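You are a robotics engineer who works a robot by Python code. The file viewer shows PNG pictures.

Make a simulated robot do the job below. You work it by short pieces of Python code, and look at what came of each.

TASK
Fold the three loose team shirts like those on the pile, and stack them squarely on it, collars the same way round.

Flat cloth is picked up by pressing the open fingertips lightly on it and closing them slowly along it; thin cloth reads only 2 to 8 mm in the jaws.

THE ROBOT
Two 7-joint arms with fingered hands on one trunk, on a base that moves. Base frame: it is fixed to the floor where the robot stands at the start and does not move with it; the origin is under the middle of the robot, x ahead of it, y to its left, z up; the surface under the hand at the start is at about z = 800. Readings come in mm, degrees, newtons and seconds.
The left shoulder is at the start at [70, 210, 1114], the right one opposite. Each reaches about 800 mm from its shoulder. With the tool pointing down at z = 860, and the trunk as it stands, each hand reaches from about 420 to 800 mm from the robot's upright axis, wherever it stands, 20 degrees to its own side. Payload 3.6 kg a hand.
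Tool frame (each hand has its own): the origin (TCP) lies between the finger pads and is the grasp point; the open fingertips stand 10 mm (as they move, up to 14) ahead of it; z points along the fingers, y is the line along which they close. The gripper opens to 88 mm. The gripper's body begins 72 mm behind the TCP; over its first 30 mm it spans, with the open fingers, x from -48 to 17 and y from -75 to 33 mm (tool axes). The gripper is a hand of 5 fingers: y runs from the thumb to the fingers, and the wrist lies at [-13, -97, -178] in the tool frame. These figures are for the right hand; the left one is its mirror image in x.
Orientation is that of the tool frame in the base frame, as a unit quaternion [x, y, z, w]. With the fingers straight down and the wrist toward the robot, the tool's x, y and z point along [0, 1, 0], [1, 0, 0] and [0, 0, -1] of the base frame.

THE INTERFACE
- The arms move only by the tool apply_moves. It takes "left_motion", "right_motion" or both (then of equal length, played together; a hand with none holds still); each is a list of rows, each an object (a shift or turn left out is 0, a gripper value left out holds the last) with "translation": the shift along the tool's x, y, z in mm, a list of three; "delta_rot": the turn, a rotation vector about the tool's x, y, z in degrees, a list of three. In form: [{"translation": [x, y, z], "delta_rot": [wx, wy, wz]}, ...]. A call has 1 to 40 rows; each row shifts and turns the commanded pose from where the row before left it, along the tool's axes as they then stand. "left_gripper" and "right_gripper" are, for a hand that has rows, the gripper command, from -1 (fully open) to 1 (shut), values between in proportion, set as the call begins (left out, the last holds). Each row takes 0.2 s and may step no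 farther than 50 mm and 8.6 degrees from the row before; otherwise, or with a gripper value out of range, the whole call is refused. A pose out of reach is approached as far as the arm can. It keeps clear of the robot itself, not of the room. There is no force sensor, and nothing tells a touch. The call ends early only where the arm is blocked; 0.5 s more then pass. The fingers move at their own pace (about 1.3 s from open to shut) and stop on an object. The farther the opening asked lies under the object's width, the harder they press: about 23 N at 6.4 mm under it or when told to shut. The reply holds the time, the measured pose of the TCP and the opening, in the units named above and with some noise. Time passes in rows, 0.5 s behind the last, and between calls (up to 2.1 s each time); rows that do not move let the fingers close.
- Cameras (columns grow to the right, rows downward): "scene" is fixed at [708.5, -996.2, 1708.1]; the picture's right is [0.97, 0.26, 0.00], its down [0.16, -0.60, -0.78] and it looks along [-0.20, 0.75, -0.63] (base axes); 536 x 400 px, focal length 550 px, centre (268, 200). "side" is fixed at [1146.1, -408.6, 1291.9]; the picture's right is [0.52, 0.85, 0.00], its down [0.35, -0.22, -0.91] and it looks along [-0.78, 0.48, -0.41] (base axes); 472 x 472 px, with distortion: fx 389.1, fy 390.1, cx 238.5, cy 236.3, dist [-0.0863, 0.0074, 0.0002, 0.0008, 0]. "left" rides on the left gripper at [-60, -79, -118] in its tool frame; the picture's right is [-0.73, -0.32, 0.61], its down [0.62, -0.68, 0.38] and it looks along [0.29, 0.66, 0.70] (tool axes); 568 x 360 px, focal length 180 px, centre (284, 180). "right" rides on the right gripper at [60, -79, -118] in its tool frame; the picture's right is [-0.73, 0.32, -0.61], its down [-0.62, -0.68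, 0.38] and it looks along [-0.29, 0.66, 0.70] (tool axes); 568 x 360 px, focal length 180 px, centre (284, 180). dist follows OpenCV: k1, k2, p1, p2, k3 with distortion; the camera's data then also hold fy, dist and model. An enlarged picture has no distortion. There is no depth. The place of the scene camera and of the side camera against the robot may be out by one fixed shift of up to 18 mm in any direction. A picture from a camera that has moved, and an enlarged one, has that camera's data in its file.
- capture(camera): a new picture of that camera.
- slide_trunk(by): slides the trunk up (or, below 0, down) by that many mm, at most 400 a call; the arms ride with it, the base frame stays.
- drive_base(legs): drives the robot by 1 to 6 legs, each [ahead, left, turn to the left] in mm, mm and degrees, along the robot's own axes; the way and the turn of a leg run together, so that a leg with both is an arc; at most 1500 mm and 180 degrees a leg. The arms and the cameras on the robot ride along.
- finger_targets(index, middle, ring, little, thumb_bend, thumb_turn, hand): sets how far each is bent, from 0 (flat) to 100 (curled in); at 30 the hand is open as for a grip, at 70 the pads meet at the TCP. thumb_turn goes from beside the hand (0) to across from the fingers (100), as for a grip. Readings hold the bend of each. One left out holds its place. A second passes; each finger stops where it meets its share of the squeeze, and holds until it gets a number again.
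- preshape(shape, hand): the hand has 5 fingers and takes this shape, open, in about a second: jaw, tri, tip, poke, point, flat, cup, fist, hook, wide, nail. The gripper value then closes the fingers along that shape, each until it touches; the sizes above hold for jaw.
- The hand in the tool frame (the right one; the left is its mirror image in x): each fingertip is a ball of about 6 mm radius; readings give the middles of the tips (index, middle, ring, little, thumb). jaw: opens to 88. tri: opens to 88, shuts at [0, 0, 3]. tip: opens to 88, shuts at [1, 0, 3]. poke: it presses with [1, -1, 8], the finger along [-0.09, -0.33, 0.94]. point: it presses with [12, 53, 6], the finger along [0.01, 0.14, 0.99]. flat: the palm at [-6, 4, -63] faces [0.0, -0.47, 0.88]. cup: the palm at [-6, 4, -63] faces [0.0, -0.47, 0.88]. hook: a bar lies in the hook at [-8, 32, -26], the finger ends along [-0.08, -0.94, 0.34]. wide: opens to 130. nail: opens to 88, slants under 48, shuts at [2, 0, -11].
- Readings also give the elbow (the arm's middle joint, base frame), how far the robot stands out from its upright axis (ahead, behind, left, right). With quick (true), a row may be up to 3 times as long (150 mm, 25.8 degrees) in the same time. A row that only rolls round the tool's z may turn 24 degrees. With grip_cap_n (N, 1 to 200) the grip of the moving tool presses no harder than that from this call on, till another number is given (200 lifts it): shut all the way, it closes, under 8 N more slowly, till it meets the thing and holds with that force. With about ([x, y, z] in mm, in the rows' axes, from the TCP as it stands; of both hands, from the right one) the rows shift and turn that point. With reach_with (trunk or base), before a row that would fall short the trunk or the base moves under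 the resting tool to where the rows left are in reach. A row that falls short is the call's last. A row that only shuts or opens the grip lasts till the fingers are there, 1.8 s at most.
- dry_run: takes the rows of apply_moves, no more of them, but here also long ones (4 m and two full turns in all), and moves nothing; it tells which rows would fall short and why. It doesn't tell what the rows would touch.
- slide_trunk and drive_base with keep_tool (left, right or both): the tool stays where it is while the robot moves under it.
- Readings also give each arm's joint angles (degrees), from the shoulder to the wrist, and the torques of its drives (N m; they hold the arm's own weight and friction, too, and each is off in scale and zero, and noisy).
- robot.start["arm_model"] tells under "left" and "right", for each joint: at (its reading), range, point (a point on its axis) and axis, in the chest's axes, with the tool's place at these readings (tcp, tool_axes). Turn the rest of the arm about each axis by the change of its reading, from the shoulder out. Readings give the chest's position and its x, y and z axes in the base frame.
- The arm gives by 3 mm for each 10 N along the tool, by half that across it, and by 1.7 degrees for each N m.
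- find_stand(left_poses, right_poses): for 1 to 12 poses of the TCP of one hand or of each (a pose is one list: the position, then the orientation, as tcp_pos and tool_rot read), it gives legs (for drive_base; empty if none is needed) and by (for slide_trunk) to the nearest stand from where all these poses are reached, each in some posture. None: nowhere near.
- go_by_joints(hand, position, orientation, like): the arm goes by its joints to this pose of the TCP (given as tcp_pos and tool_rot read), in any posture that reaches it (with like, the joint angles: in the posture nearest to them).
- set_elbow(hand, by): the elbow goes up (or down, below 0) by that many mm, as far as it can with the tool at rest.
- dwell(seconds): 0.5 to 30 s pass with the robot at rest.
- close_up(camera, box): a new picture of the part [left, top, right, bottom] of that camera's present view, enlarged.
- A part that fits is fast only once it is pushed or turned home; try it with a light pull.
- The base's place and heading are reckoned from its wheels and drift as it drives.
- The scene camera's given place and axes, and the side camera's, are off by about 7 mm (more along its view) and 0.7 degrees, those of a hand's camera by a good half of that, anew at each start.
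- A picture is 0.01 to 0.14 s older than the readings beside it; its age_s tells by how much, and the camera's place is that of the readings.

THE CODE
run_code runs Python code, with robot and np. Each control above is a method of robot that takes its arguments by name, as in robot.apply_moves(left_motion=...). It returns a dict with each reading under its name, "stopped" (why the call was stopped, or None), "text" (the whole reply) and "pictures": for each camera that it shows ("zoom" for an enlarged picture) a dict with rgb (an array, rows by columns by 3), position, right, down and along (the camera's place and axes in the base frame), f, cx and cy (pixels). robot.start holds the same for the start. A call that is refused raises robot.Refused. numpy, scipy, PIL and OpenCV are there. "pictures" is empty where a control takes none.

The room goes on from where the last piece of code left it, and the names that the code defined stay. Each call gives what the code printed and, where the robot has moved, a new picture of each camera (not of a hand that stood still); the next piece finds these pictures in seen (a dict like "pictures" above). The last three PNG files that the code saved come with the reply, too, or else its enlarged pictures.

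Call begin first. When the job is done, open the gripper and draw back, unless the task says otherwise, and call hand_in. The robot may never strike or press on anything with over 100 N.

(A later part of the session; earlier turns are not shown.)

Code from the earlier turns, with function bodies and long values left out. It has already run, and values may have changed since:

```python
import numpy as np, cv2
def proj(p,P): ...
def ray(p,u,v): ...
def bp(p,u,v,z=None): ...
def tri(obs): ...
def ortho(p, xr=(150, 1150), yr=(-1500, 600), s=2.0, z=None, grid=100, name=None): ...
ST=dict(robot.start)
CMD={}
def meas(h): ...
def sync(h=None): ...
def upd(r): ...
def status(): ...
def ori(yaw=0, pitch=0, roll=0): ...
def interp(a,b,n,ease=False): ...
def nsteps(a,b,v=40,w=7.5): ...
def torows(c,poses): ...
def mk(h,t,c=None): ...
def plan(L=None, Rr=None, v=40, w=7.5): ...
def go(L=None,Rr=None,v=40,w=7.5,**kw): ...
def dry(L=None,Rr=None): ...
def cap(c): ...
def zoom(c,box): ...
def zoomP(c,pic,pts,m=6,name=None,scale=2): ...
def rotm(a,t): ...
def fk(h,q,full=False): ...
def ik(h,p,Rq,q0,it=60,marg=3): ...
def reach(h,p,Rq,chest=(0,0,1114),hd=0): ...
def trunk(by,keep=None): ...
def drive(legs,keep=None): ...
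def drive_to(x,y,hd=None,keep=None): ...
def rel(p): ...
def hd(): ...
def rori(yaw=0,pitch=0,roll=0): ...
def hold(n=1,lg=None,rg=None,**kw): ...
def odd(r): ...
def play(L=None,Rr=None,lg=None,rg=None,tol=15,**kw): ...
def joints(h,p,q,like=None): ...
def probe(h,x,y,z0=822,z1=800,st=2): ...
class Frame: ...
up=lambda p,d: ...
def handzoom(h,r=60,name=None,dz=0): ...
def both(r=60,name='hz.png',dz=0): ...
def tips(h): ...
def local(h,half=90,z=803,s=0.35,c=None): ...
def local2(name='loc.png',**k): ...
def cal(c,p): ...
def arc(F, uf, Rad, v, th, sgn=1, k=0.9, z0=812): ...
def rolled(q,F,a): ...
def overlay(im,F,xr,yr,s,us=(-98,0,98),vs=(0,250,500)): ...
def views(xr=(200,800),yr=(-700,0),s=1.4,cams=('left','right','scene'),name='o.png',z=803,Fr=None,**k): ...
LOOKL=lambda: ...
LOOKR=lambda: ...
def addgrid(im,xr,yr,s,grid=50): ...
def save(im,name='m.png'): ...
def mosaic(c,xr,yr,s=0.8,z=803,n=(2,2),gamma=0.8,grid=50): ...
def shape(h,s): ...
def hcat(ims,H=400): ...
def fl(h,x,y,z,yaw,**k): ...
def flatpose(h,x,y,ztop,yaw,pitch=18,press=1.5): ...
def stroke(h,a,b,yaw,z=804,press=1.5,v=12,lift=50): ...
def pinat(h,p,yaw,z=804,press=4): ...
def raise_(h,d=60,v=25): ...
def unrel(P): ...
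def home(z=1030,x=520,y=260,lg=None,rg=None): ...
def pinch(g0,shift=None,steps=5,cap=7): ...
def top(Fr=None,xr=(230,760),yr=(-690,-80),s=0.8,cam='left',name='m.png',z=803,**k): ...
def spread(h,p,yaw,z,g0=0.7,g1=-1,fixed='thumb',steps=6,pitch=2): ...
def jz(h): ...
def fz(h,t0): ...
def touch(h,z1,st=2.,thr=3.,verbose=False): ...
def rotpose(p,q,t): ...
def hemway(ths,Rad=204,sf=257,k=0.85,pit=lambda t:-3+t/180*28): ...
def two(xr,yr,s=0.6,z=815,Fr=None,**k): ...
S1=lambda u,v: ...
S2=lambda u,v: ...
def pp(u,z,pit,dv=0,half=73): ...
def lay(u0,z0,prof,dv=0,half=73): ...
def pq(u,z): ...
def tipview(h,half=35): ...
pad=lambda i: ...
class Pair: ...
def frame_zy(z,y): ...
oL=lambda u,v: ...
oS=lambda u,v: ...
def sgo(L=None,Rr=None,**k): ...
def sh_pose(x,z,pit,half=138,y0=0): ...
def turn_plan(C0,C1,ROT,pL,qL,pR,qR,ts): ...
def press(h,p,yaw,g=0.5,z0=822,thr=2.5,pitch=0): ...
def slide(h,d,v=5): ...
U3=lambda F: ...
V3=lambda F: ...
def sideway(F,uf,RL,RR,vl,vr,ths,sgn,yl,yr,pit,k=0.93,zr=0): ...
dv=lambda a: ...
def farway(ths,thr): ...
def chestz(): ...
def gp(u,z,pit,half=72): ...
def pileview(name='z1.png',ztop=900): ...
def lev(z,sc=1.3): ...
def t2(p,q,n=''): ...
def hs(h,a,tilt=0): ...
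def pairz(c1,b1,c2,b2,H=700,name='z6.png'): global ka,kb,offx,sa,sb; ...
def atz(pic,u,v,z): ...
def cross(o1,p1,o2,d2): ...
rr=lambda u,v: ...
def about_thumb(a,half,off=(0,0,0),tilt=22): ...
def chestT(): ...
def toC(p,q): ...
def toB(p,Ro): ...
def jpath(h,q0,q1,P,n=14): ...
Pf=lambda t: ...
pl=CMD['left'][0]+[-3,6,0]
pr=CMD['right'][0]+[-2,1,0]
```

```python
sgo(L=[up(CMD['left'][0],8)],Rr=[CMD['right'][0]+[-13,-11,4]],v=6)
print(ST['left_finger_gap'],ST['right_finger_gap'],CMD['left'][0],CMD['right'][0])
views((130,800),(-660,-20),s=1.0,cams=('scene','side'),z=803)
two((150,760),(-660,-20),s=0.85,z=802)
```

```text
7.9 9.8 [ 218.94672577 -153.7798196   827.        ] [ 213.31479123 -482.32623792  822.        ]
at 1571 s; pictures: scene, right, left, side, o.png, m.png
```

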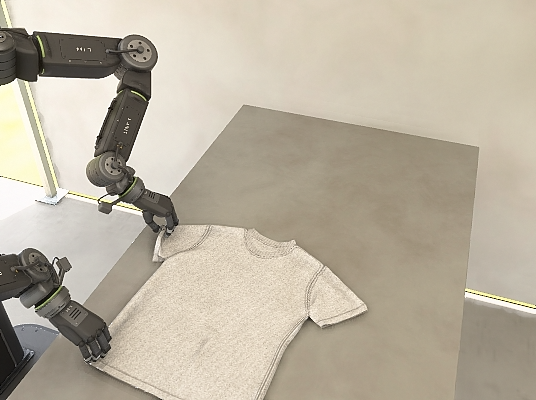

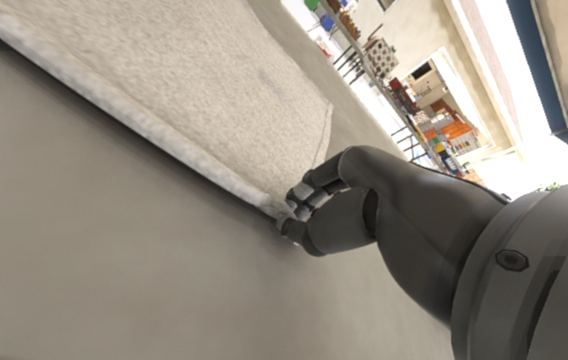

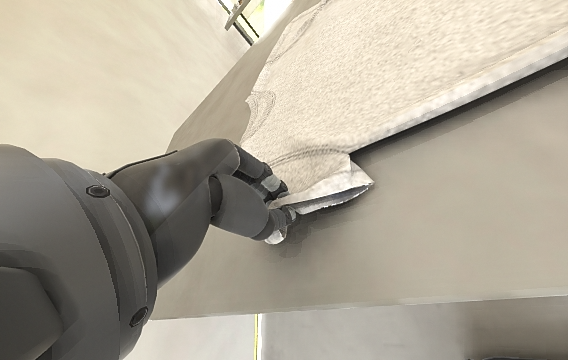

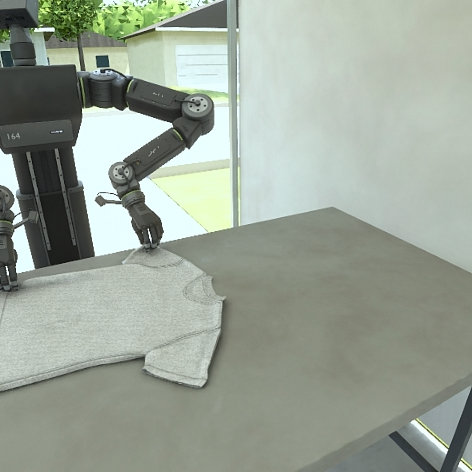

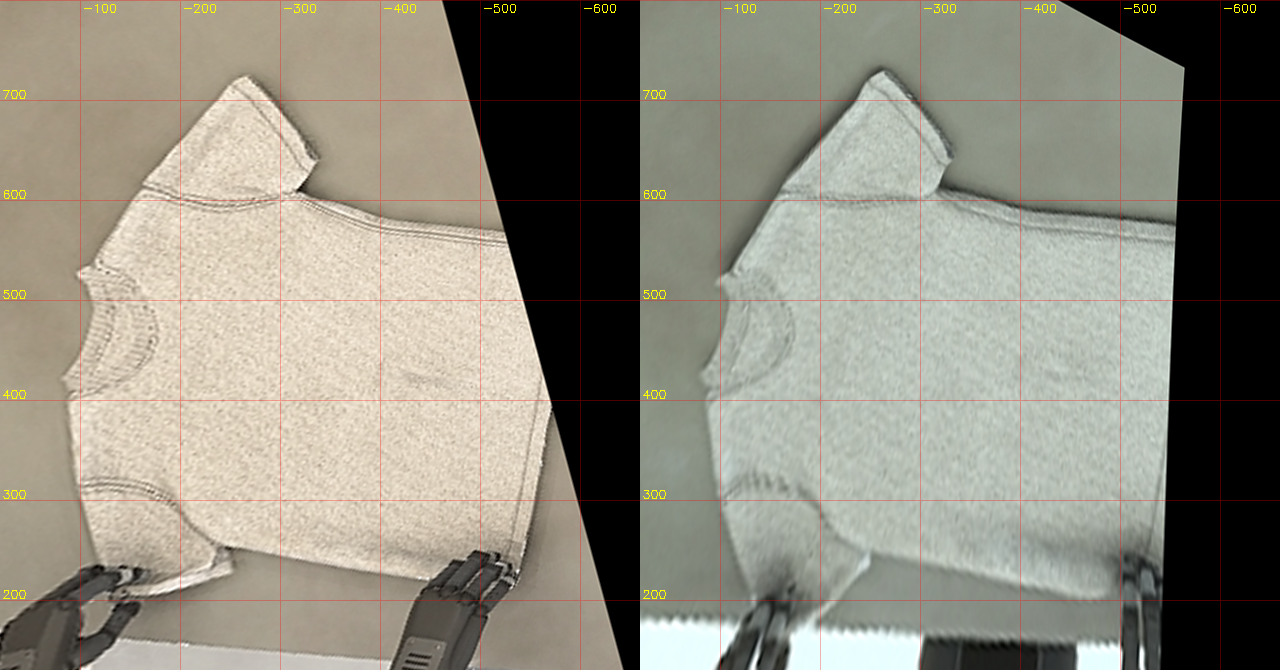

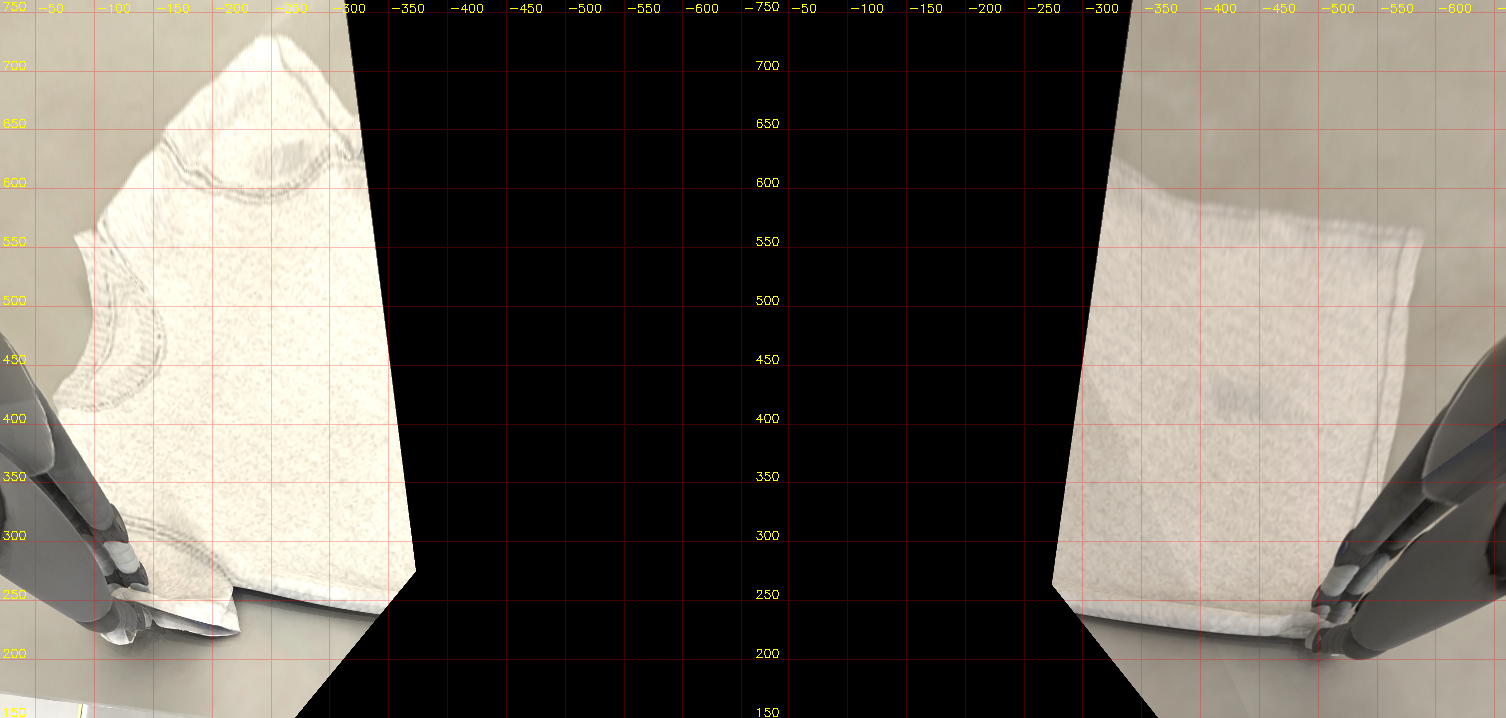

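```python
Wf=Frame((470,-80),-10.6)
ul,vl=Wf.uv(CMD['left'][0]); ur,vr=Wf.uv(CMD['right'][0]); print(ul,vl,ur,vr)
ufl,ufr=-106,-103; RL=abs(ul-ufl); RR=abs(ur-ufr)
ths=[25,45,65,85,105,125,145,160]
L=[(arc(Wf,ufl,RL,vl,t,sgn=1,k=0.93),ori(Wf.ang+18*np.cos(np.radians(t)),4+t/180*10)) for t in ths]+[(Wf.p(ufl+RL-1,vl,832),ori(Wf.ang-18,15))]
Rr=[(up(arc(Wf,ufr,RR,vr,t,sgn=1,k=0.93),6*t/180),ori(Wf.ang,4+t/180*10)) for t in ths]+[(Wf.p(ufr+RR,vr,826),ori(Wf.ang,15))]
sgo(L[:4],Rr[:4],v=22); drive([[60,0,0]],keep='both'); sgo(L[4:],Rr[4:],v=20)
print(ST['left_finger_gap'],ST['right_finger_gap'])
two((200,720),(-640,-20),s=0.9,z=806,Fr=Wf,us=(-98,0,98),vs=(0,257,480))
views((200,620),(-620,-40),s=0.85,cams=('scene','side'),z=806,Fr=Wf,us=(-98,0,98),vs=(0,257,480))
```

```text
-233.19724029351067 118.7023816099737 -178.29651045315376 442.67827197904296
7.9 9.7
at 1578 s; pictures: scene, right, left, side, m.png, o.png
```

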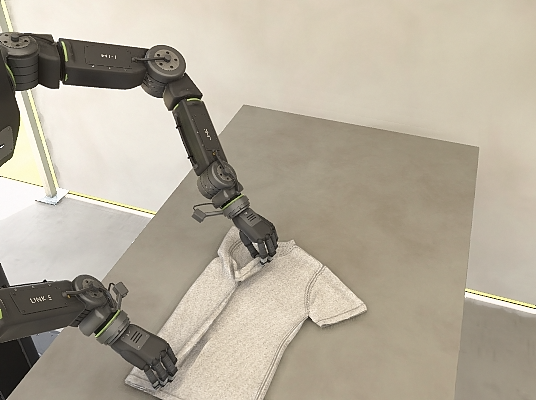

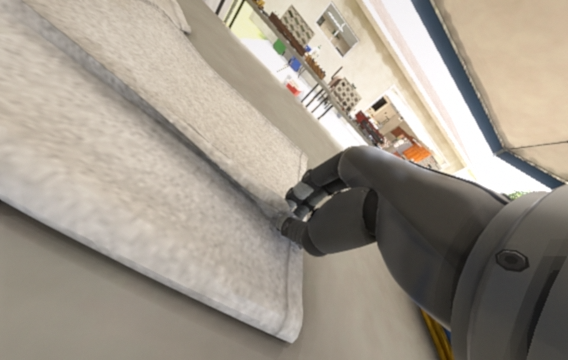

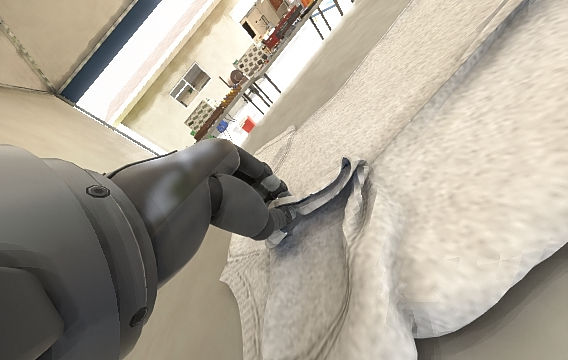

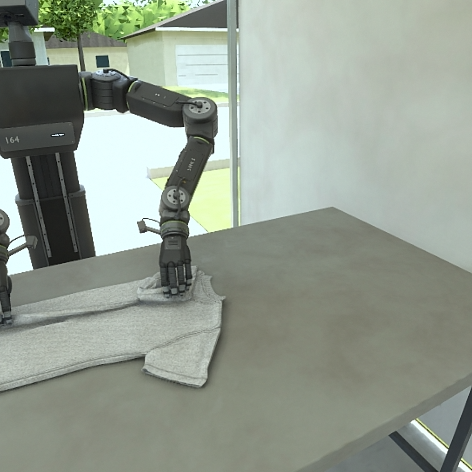

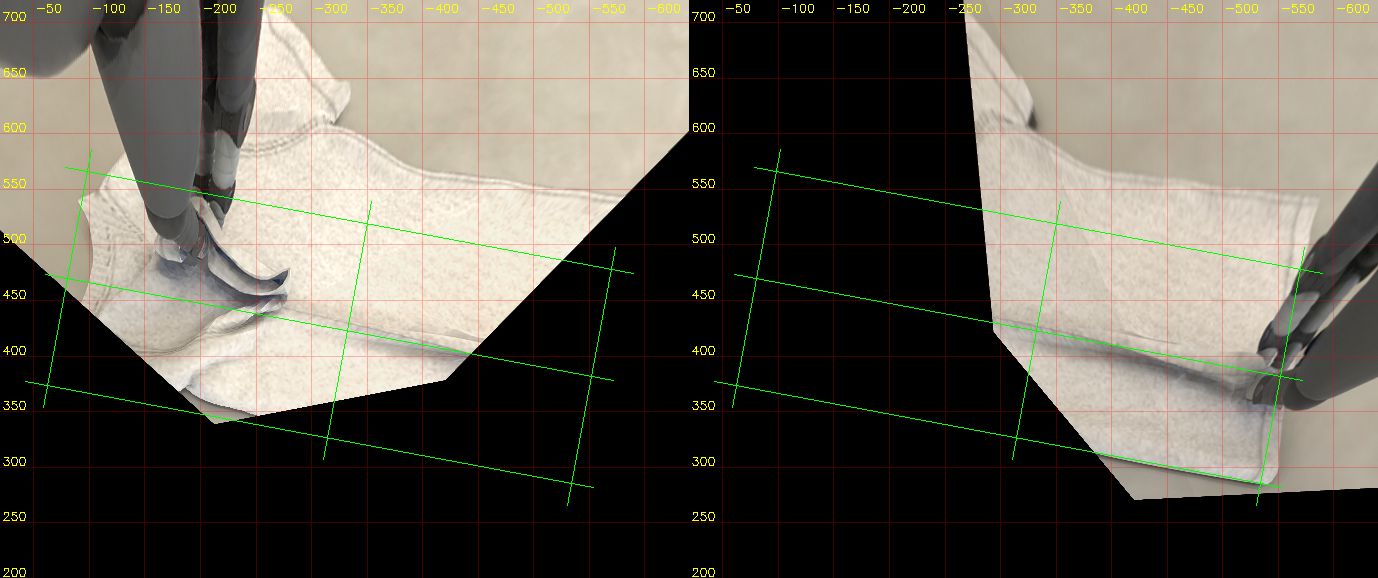

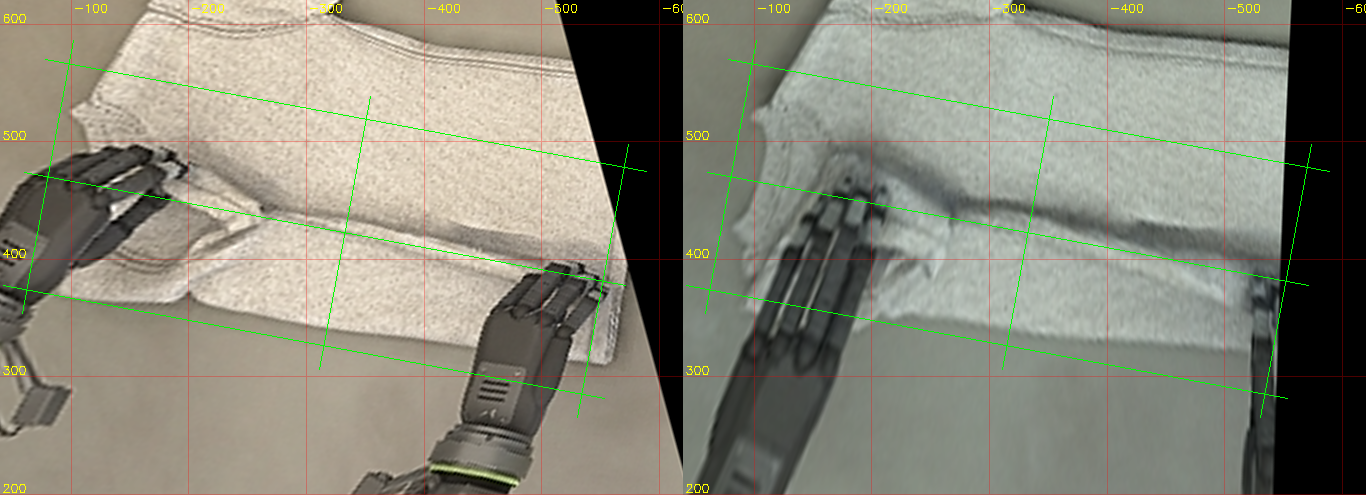

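```python
sgo(L=[(Wf.p(ufl+RL-12,vl-10,862),ori(Wf.ang-10,12)),(Wf.p(ufl+RL-4,vl-20,850),ori(Wf.ang-5,12)),(Wf.p(ufl+RL+4,vl-22,834),ori(Wf.ang-5,14))],v=8)
print(ST['left_finger_gap'],ST['right_finger_gap'])
P1=Pair([170,190,320,330],[90,230,240,340],H=560,name='z1.png')
```

```text
7.9 9.3
at 1581 s; pictures: scene, left, side, z1.png
```

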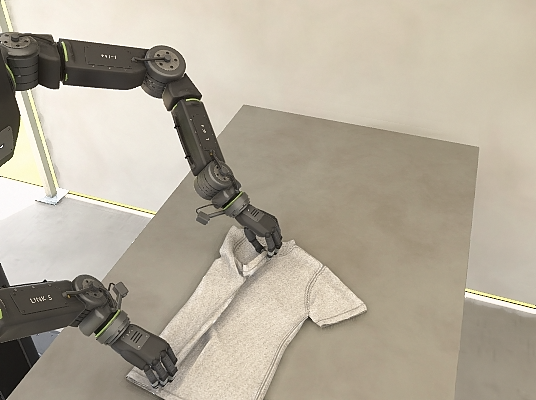

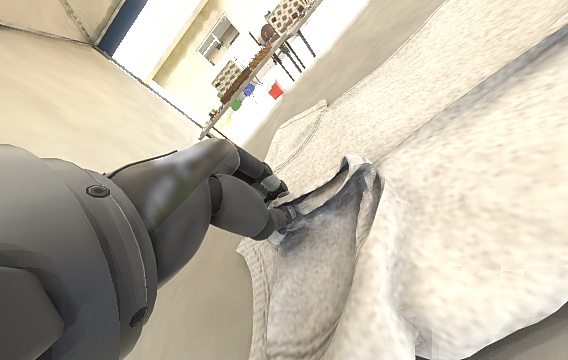

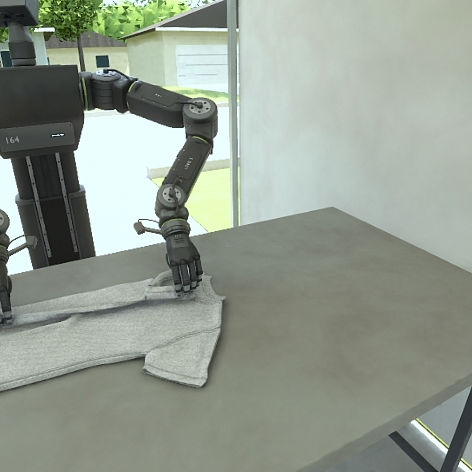

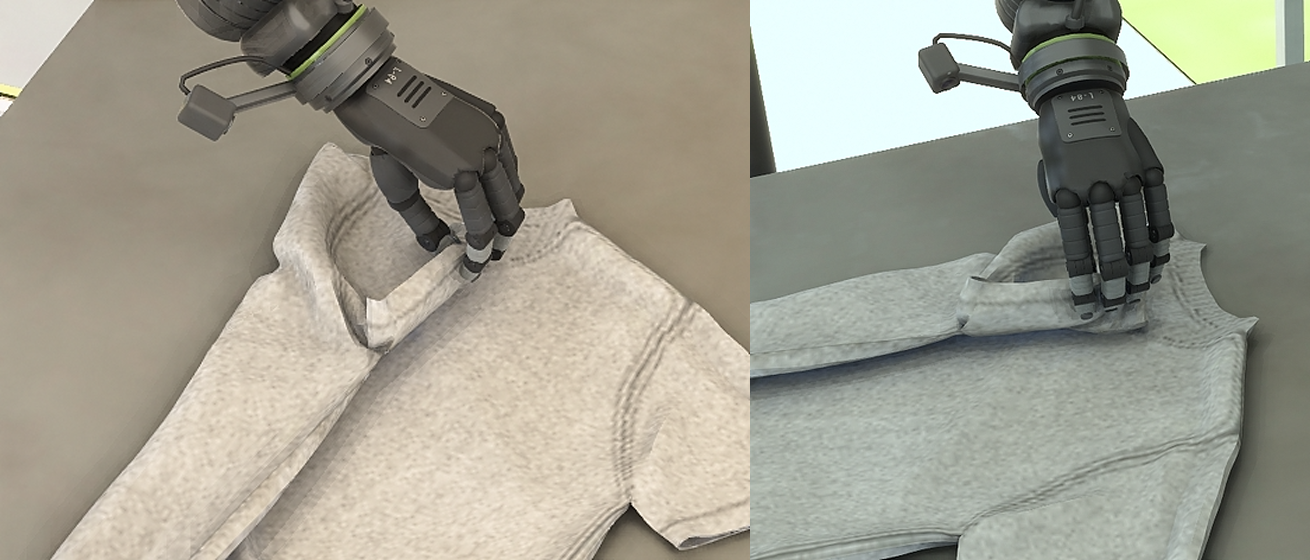

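```python
sgo(L=[(Wf.p(ufl+RL+18,vl-14,832),ori(Wf.ang-8,15))],v=6)
hold(4,lg=0.3,rg=0.3)
sgo(L=[Wf.p(ufl+RL+30,vl-10,829),Wf.p(ufl+RL+72,vl,828)],Rr=[Wf.p(ufr+RR+12,vr,825),Wf.p(ufr+RR+45,vr,825)],v=12)
go(L=[up(CMD['left'][0],70)],Rr=[up(CMD['right'][0],70)])
home(z=1040,x=500,y=260)
two((200,780),(-640,-20),s=0.85,z=806,Fr=Wf,us=(-98,0,98),vs=(0,257,480))
P1=Pair([110,200,380,400],[0,240,240,410],H=560,name='z1.png')
```

```text
at 1589 s; pictures: scene, right, left, side, m.png, z1.png
```

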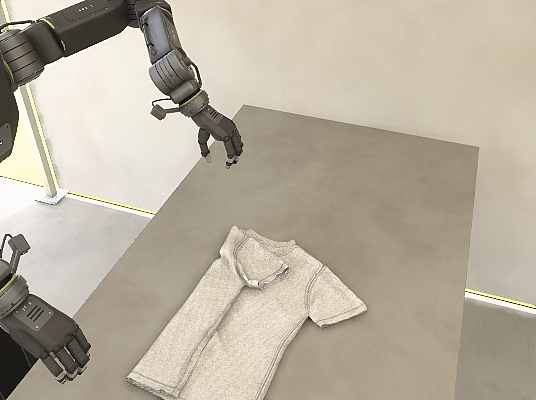

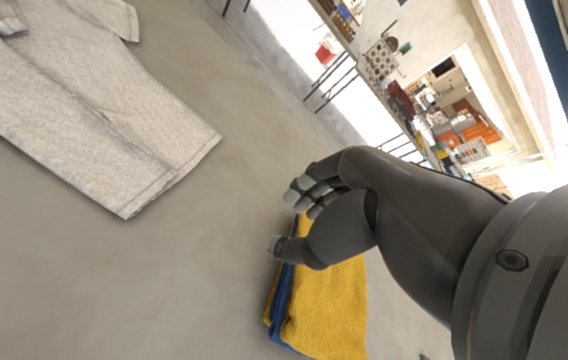

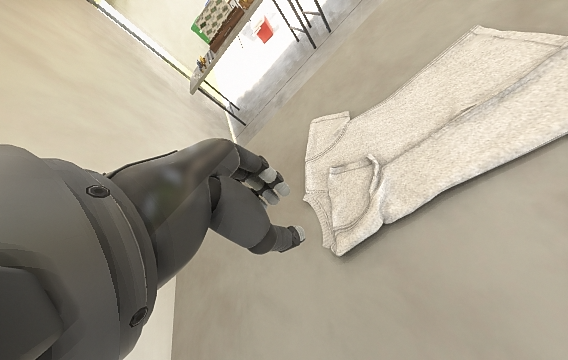

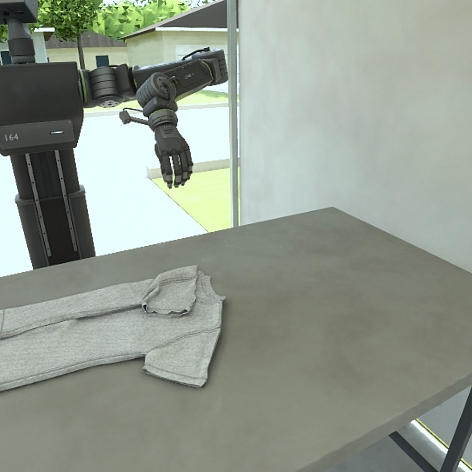

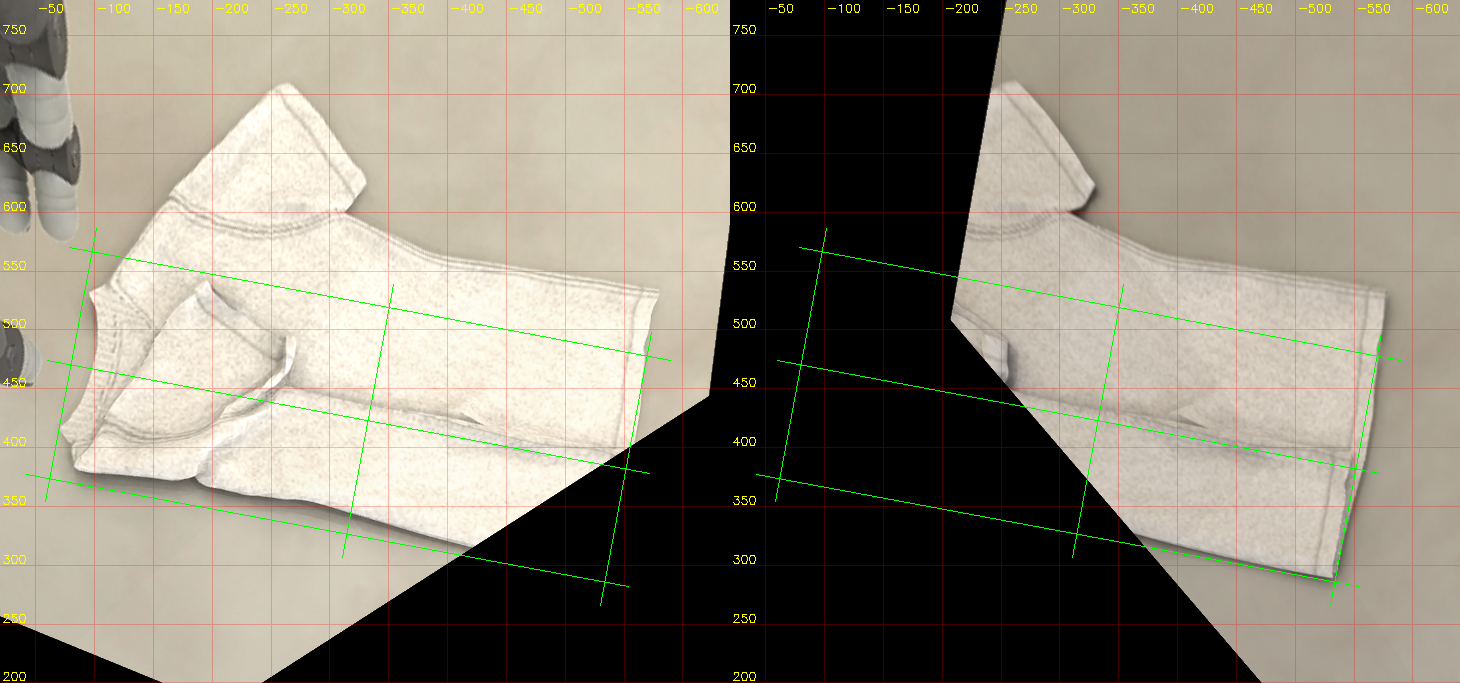

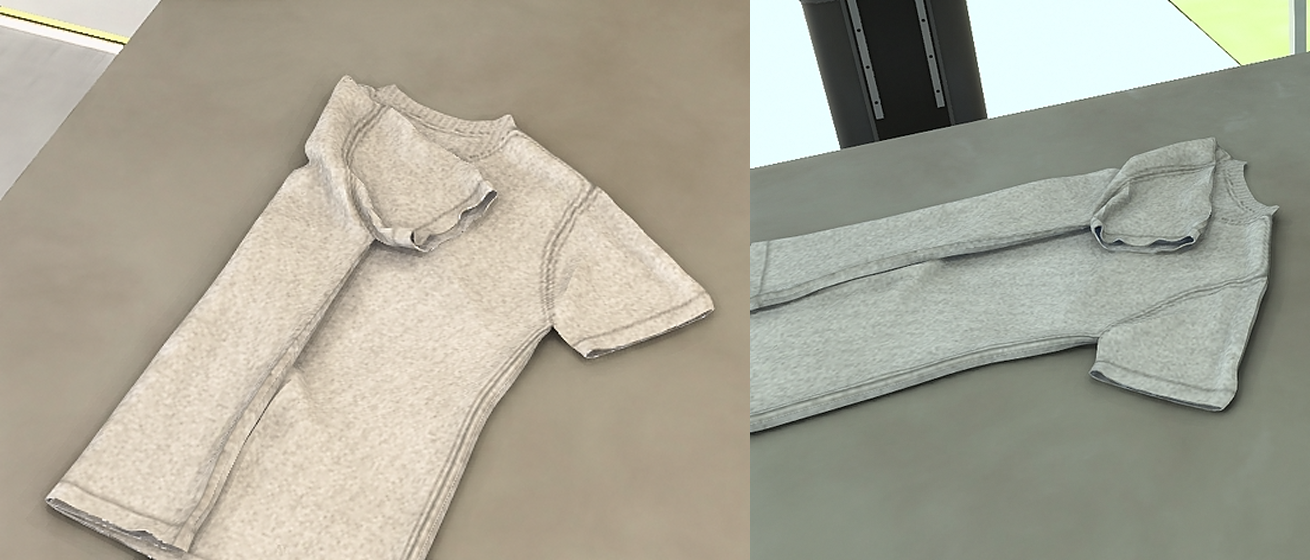

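```python
drive_to(-150,-320); trunk(1190-chestz())
pl=np.array([522,-203,858.]); pr=np.array([388,-518,852.])
sgo(L=[(up(pl,60),ori(-30,0)),pl],Rr=[(up(pr,60),ori(-10,0)),pr],lg=0.35,rg=0.35)
local2(z=808)
```

```text
at 1594 s; pictures: scene, right, left, side, loc.png
```

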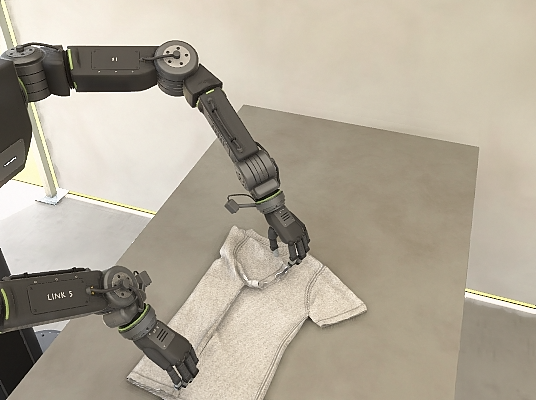

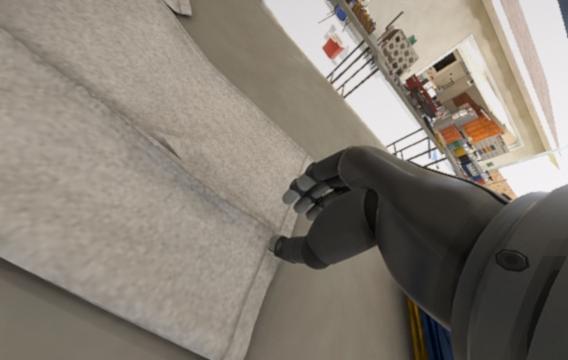

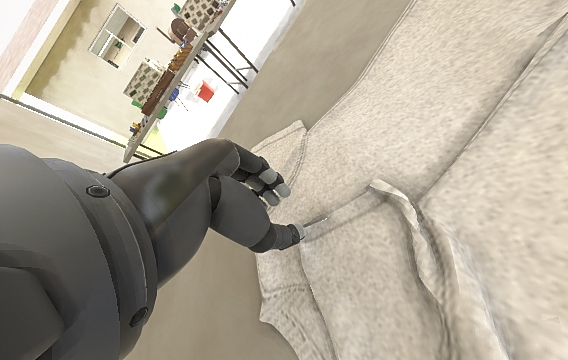

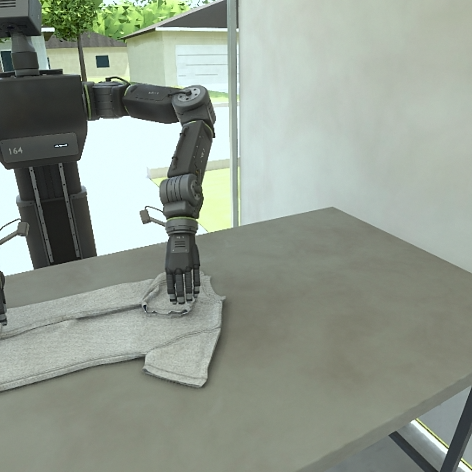

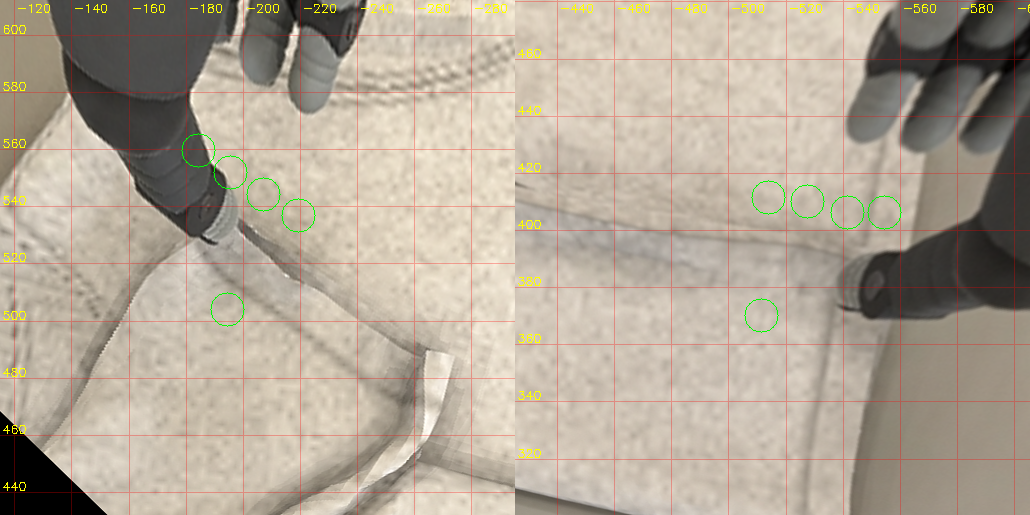

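```python
pl=CMD['left'][0]-5*dv(-30); pr=CMD['right'][0]-6*dv(-10)
pl[2]=pr[2]=835; go(L=[pl],Rr=[pr]); pl[2]=814.5; pr[2]=813.5; go(L=[pl],Rr=[pr],v=8)
pinch({'left':0.35,'right':0.35},{'left':-13*dv(-30),'right':-13*dv(-10)},steps=5,cap=9)
go(L=[CMD['left'][0]+[-8,2,35]],Rr=[CMD['right'][0]+[-6,1,25]],v=10)
print(ST['left_finger_gap'],ST['right_finger_gap'])
P1=Pair([110,200,380,400],[0,240,240,410],H=560,name='z1.png'); _=both(80)
```

```text
{'left': 7.7, 'right': 8.4}
7.6 8.4
at 1602 s; pictures: scene, right, left, side, z1.png, hz.png
```

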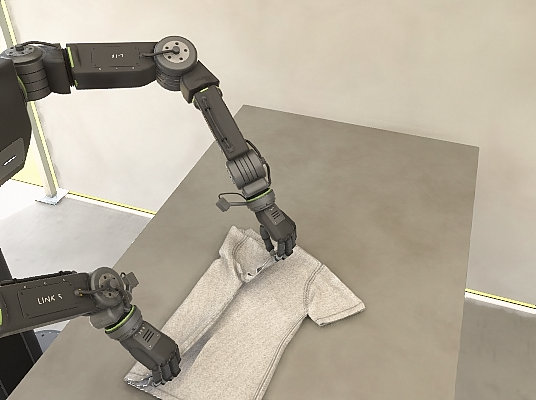

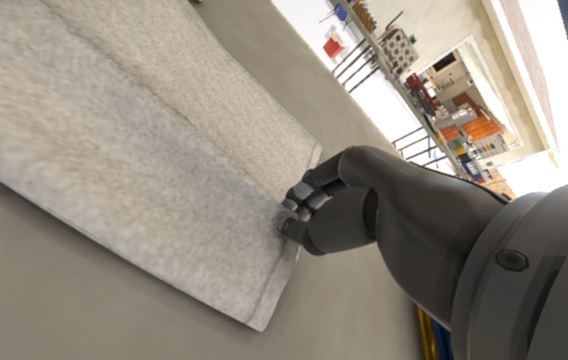

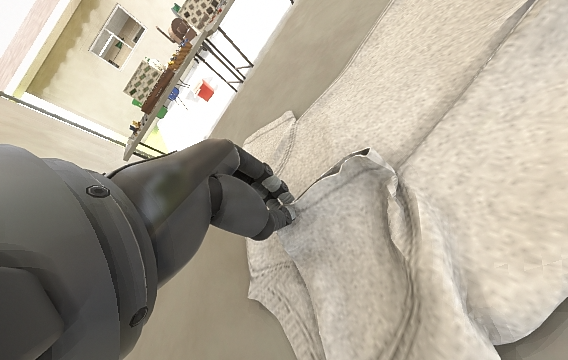

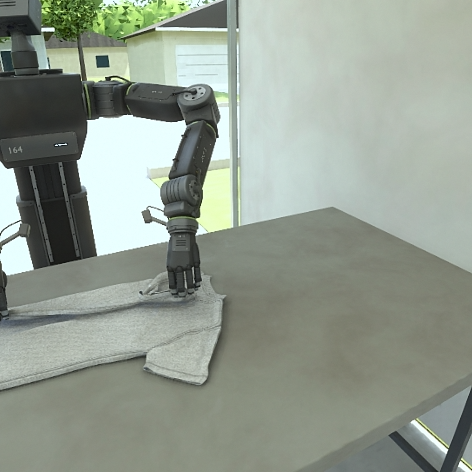

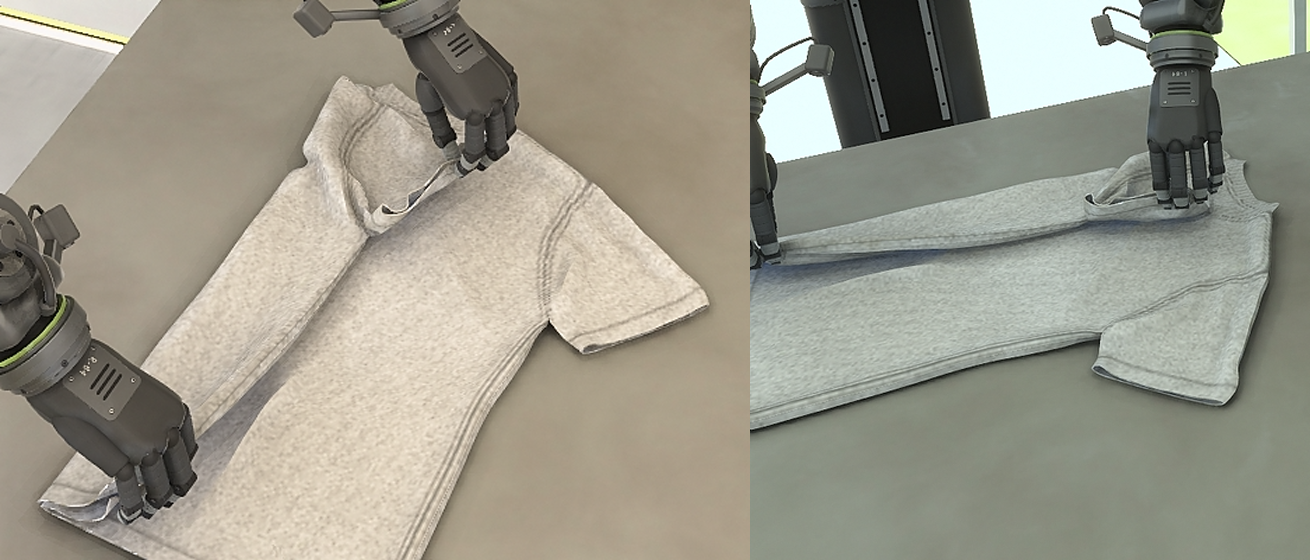

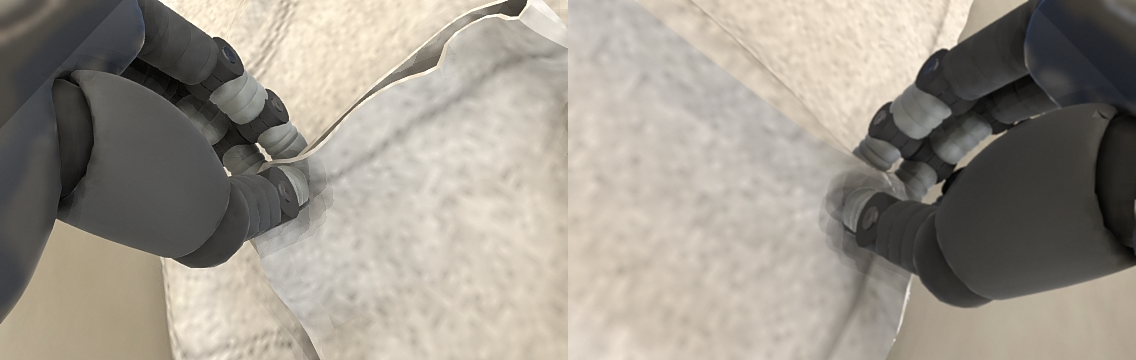

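```python
ul,vl=Wf.uv(CMD['left'][0]); ur,vr=Wf.uv(CMD['right'][0]); print(ul,vl,ur,vr)
ufl,ufr=-95,-100; RL=146; RR=88
ths=[35,55,75,95,115,135,155,170]
L=[(arc(Wf,ufl,RL,vl+(114-vl)*t/180,t,sgn=-1,k=0.93),ori(Wf.ang-20*np.cos(np.radians(t)),0)) for t in ths]+[(Wf.p(ufl-RL-6,112,820),ori(Wf.ang+20,0))]
Rr=[(arc(Wf,ufr,RR,vr,t,sgn=-1,k=0.93),ori(Wf.ang,0)) for t in ths]+[(Wf.p(ufr-RR-6,vr+4,818),ori(Wf.ang,0))]
sgo(L[:4],Rr[:4],v=22); drive([[-85,0,0]],keep='both'); sgo(L[4:],Rr[4:],v=20)
print(ST['left_finger_gap'],ST['right_finger_gap'])
P1=Pair([70,200,380,400],[0,240,240,410],H=560,name='z1.png')
```

```text
48.529260943662706 104.86241744622973 -25.110528725346793 445.9294303304833
5.1 8.3
at 1612 s; pictures: scene, right, left, side, z1.png
```

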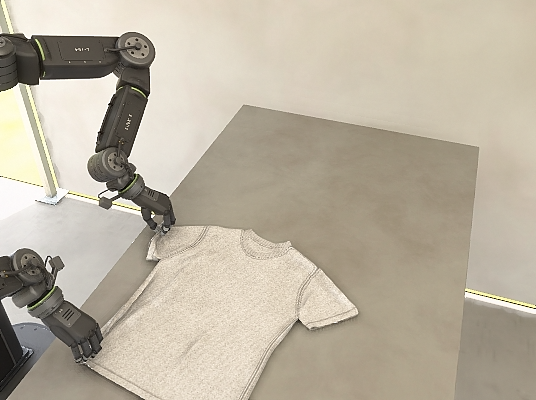

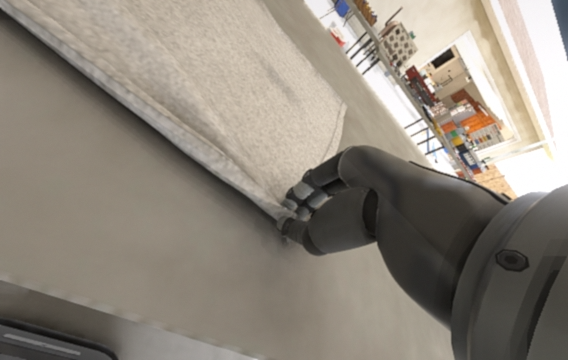

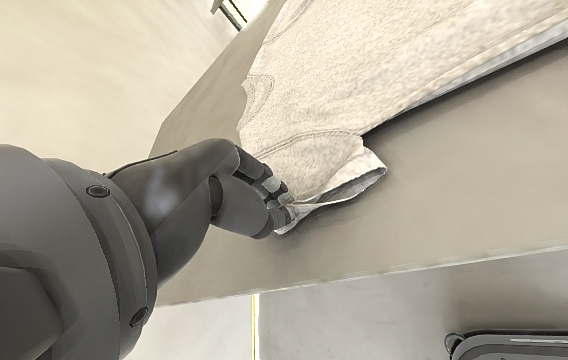

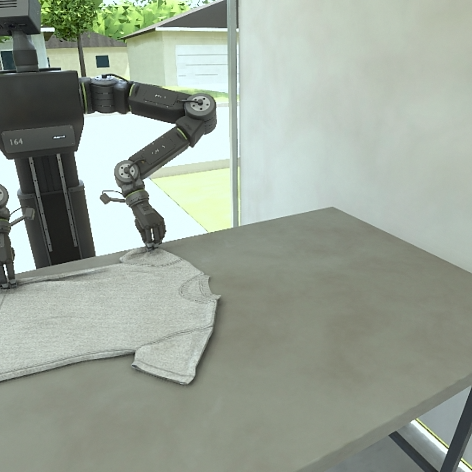

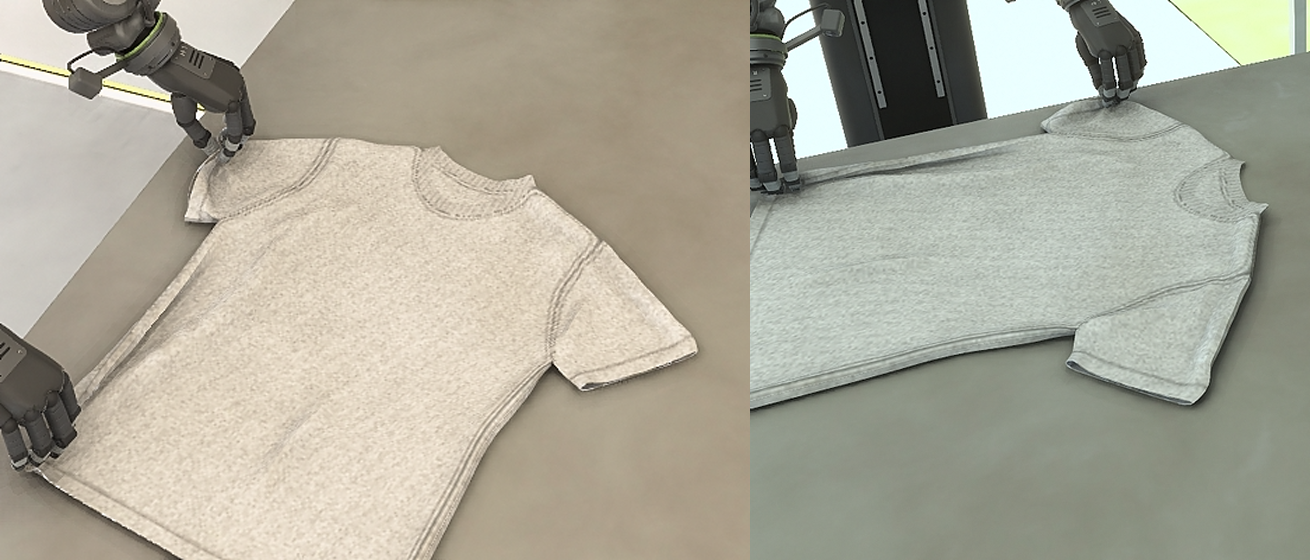

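```python
hold(4,lg=0.35,rg=0.35)
sgo(L=[CMD['left'][0]+[-35,0,-3]],Rr=[CMD['right'][0]+[-38,6,-3]],v=10)
go(L=[CMD['left'][0]+[10,0,45]],Rr=[CMD['right'][0]+[10,0,45]])
home(z=1050,x=500,y=260)
two((120,760),(-640,-20),s=0.85,z=804,Fr=Wf,us=(-98,0,98),vs=(0,257,480))
```

```text
at 1618 s; pictures: scene, right, left, side, m.png
```

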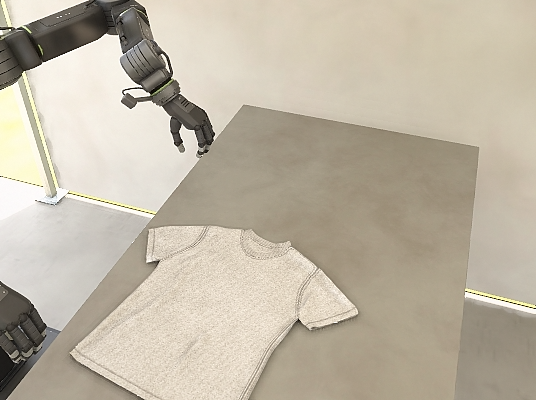

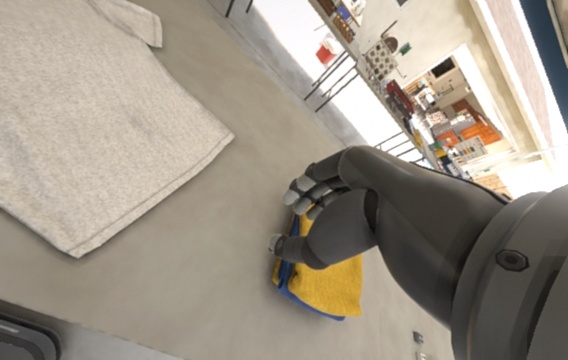

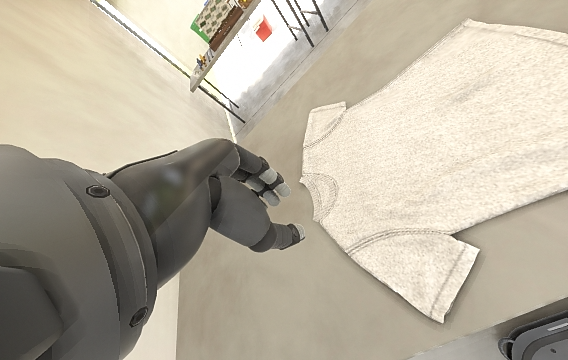

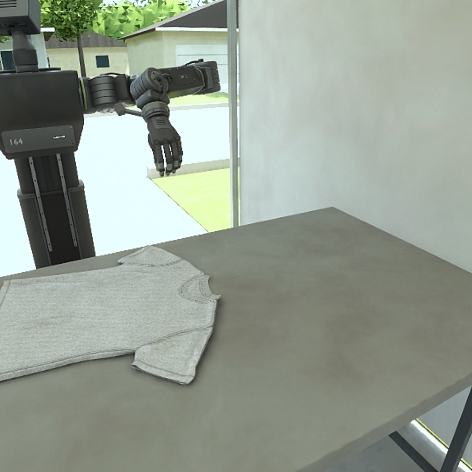

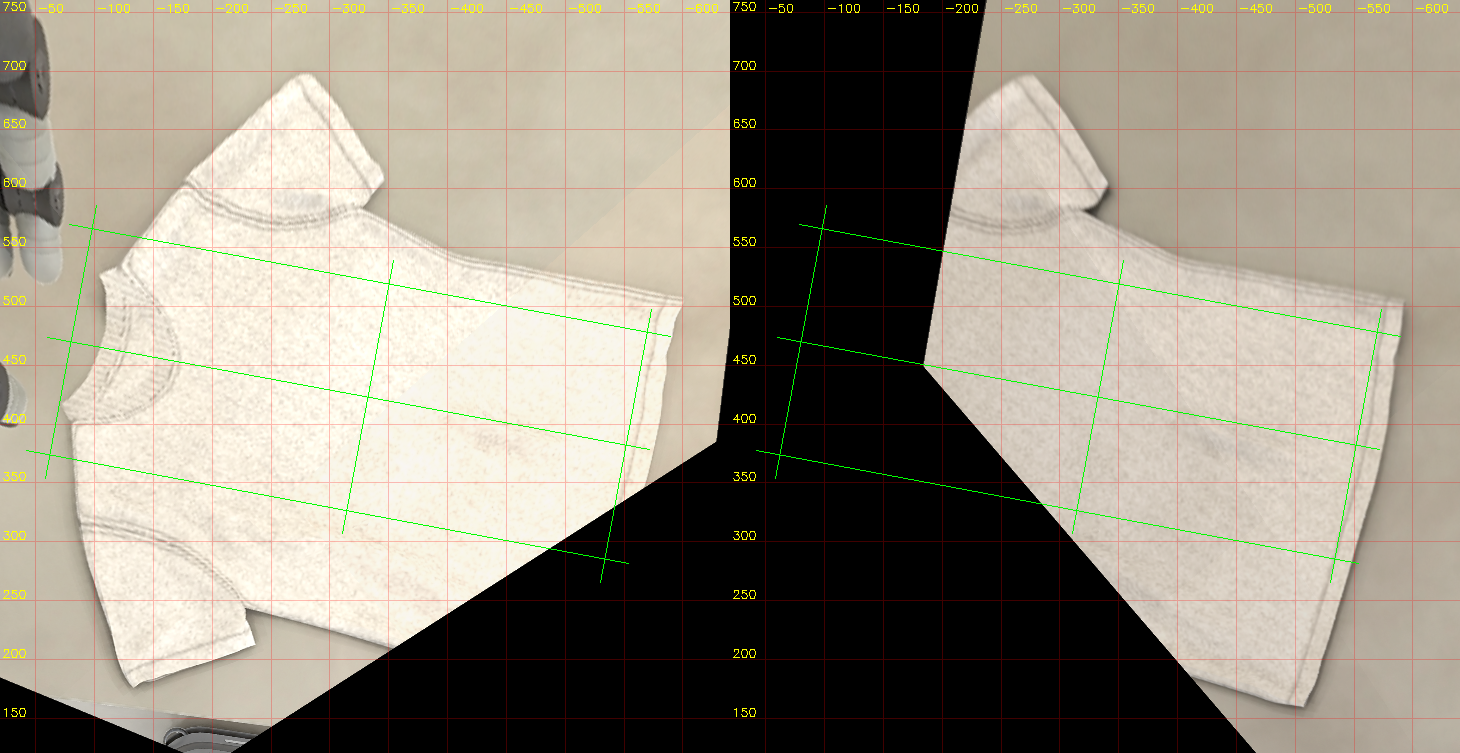

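```python
Wf=Frame((472,-90),-16.9); status()
pl=np.array([193,-157,850.]); pr=Wf.p(-167,458,850)
sgo(L=[(up(pl,40)+[30,0,0],ori(0,4)),pl],Rr=[(up(pr,40)+[30,0,0],ori(Wf.ang,4)),pr],lg=0.35,rg=0.35)
local2(z=802)
```

```text
left [ 300.  -126.  1050.6] err [-0.1 -1.   0.6] rot err 0.2 gap 27.3 J [109.8, 67.7, -106.1, 122.2, 65.9, -67.2, 60.3]
right [ 221.5 -640.5 1051.3] err [-1.8 -1.3  1.3] rot err 0.3 gap 27.4 J [117.7, 68.9, -115.0, 122.2, 67.4, -64.0, 59.6]
t 1618.1 base [-232.7, -308.2, -8.5] chest [-232.5, -306.4, 1194.3]
at 1620 s; pictures: scene, right, left, side, loc.png
```

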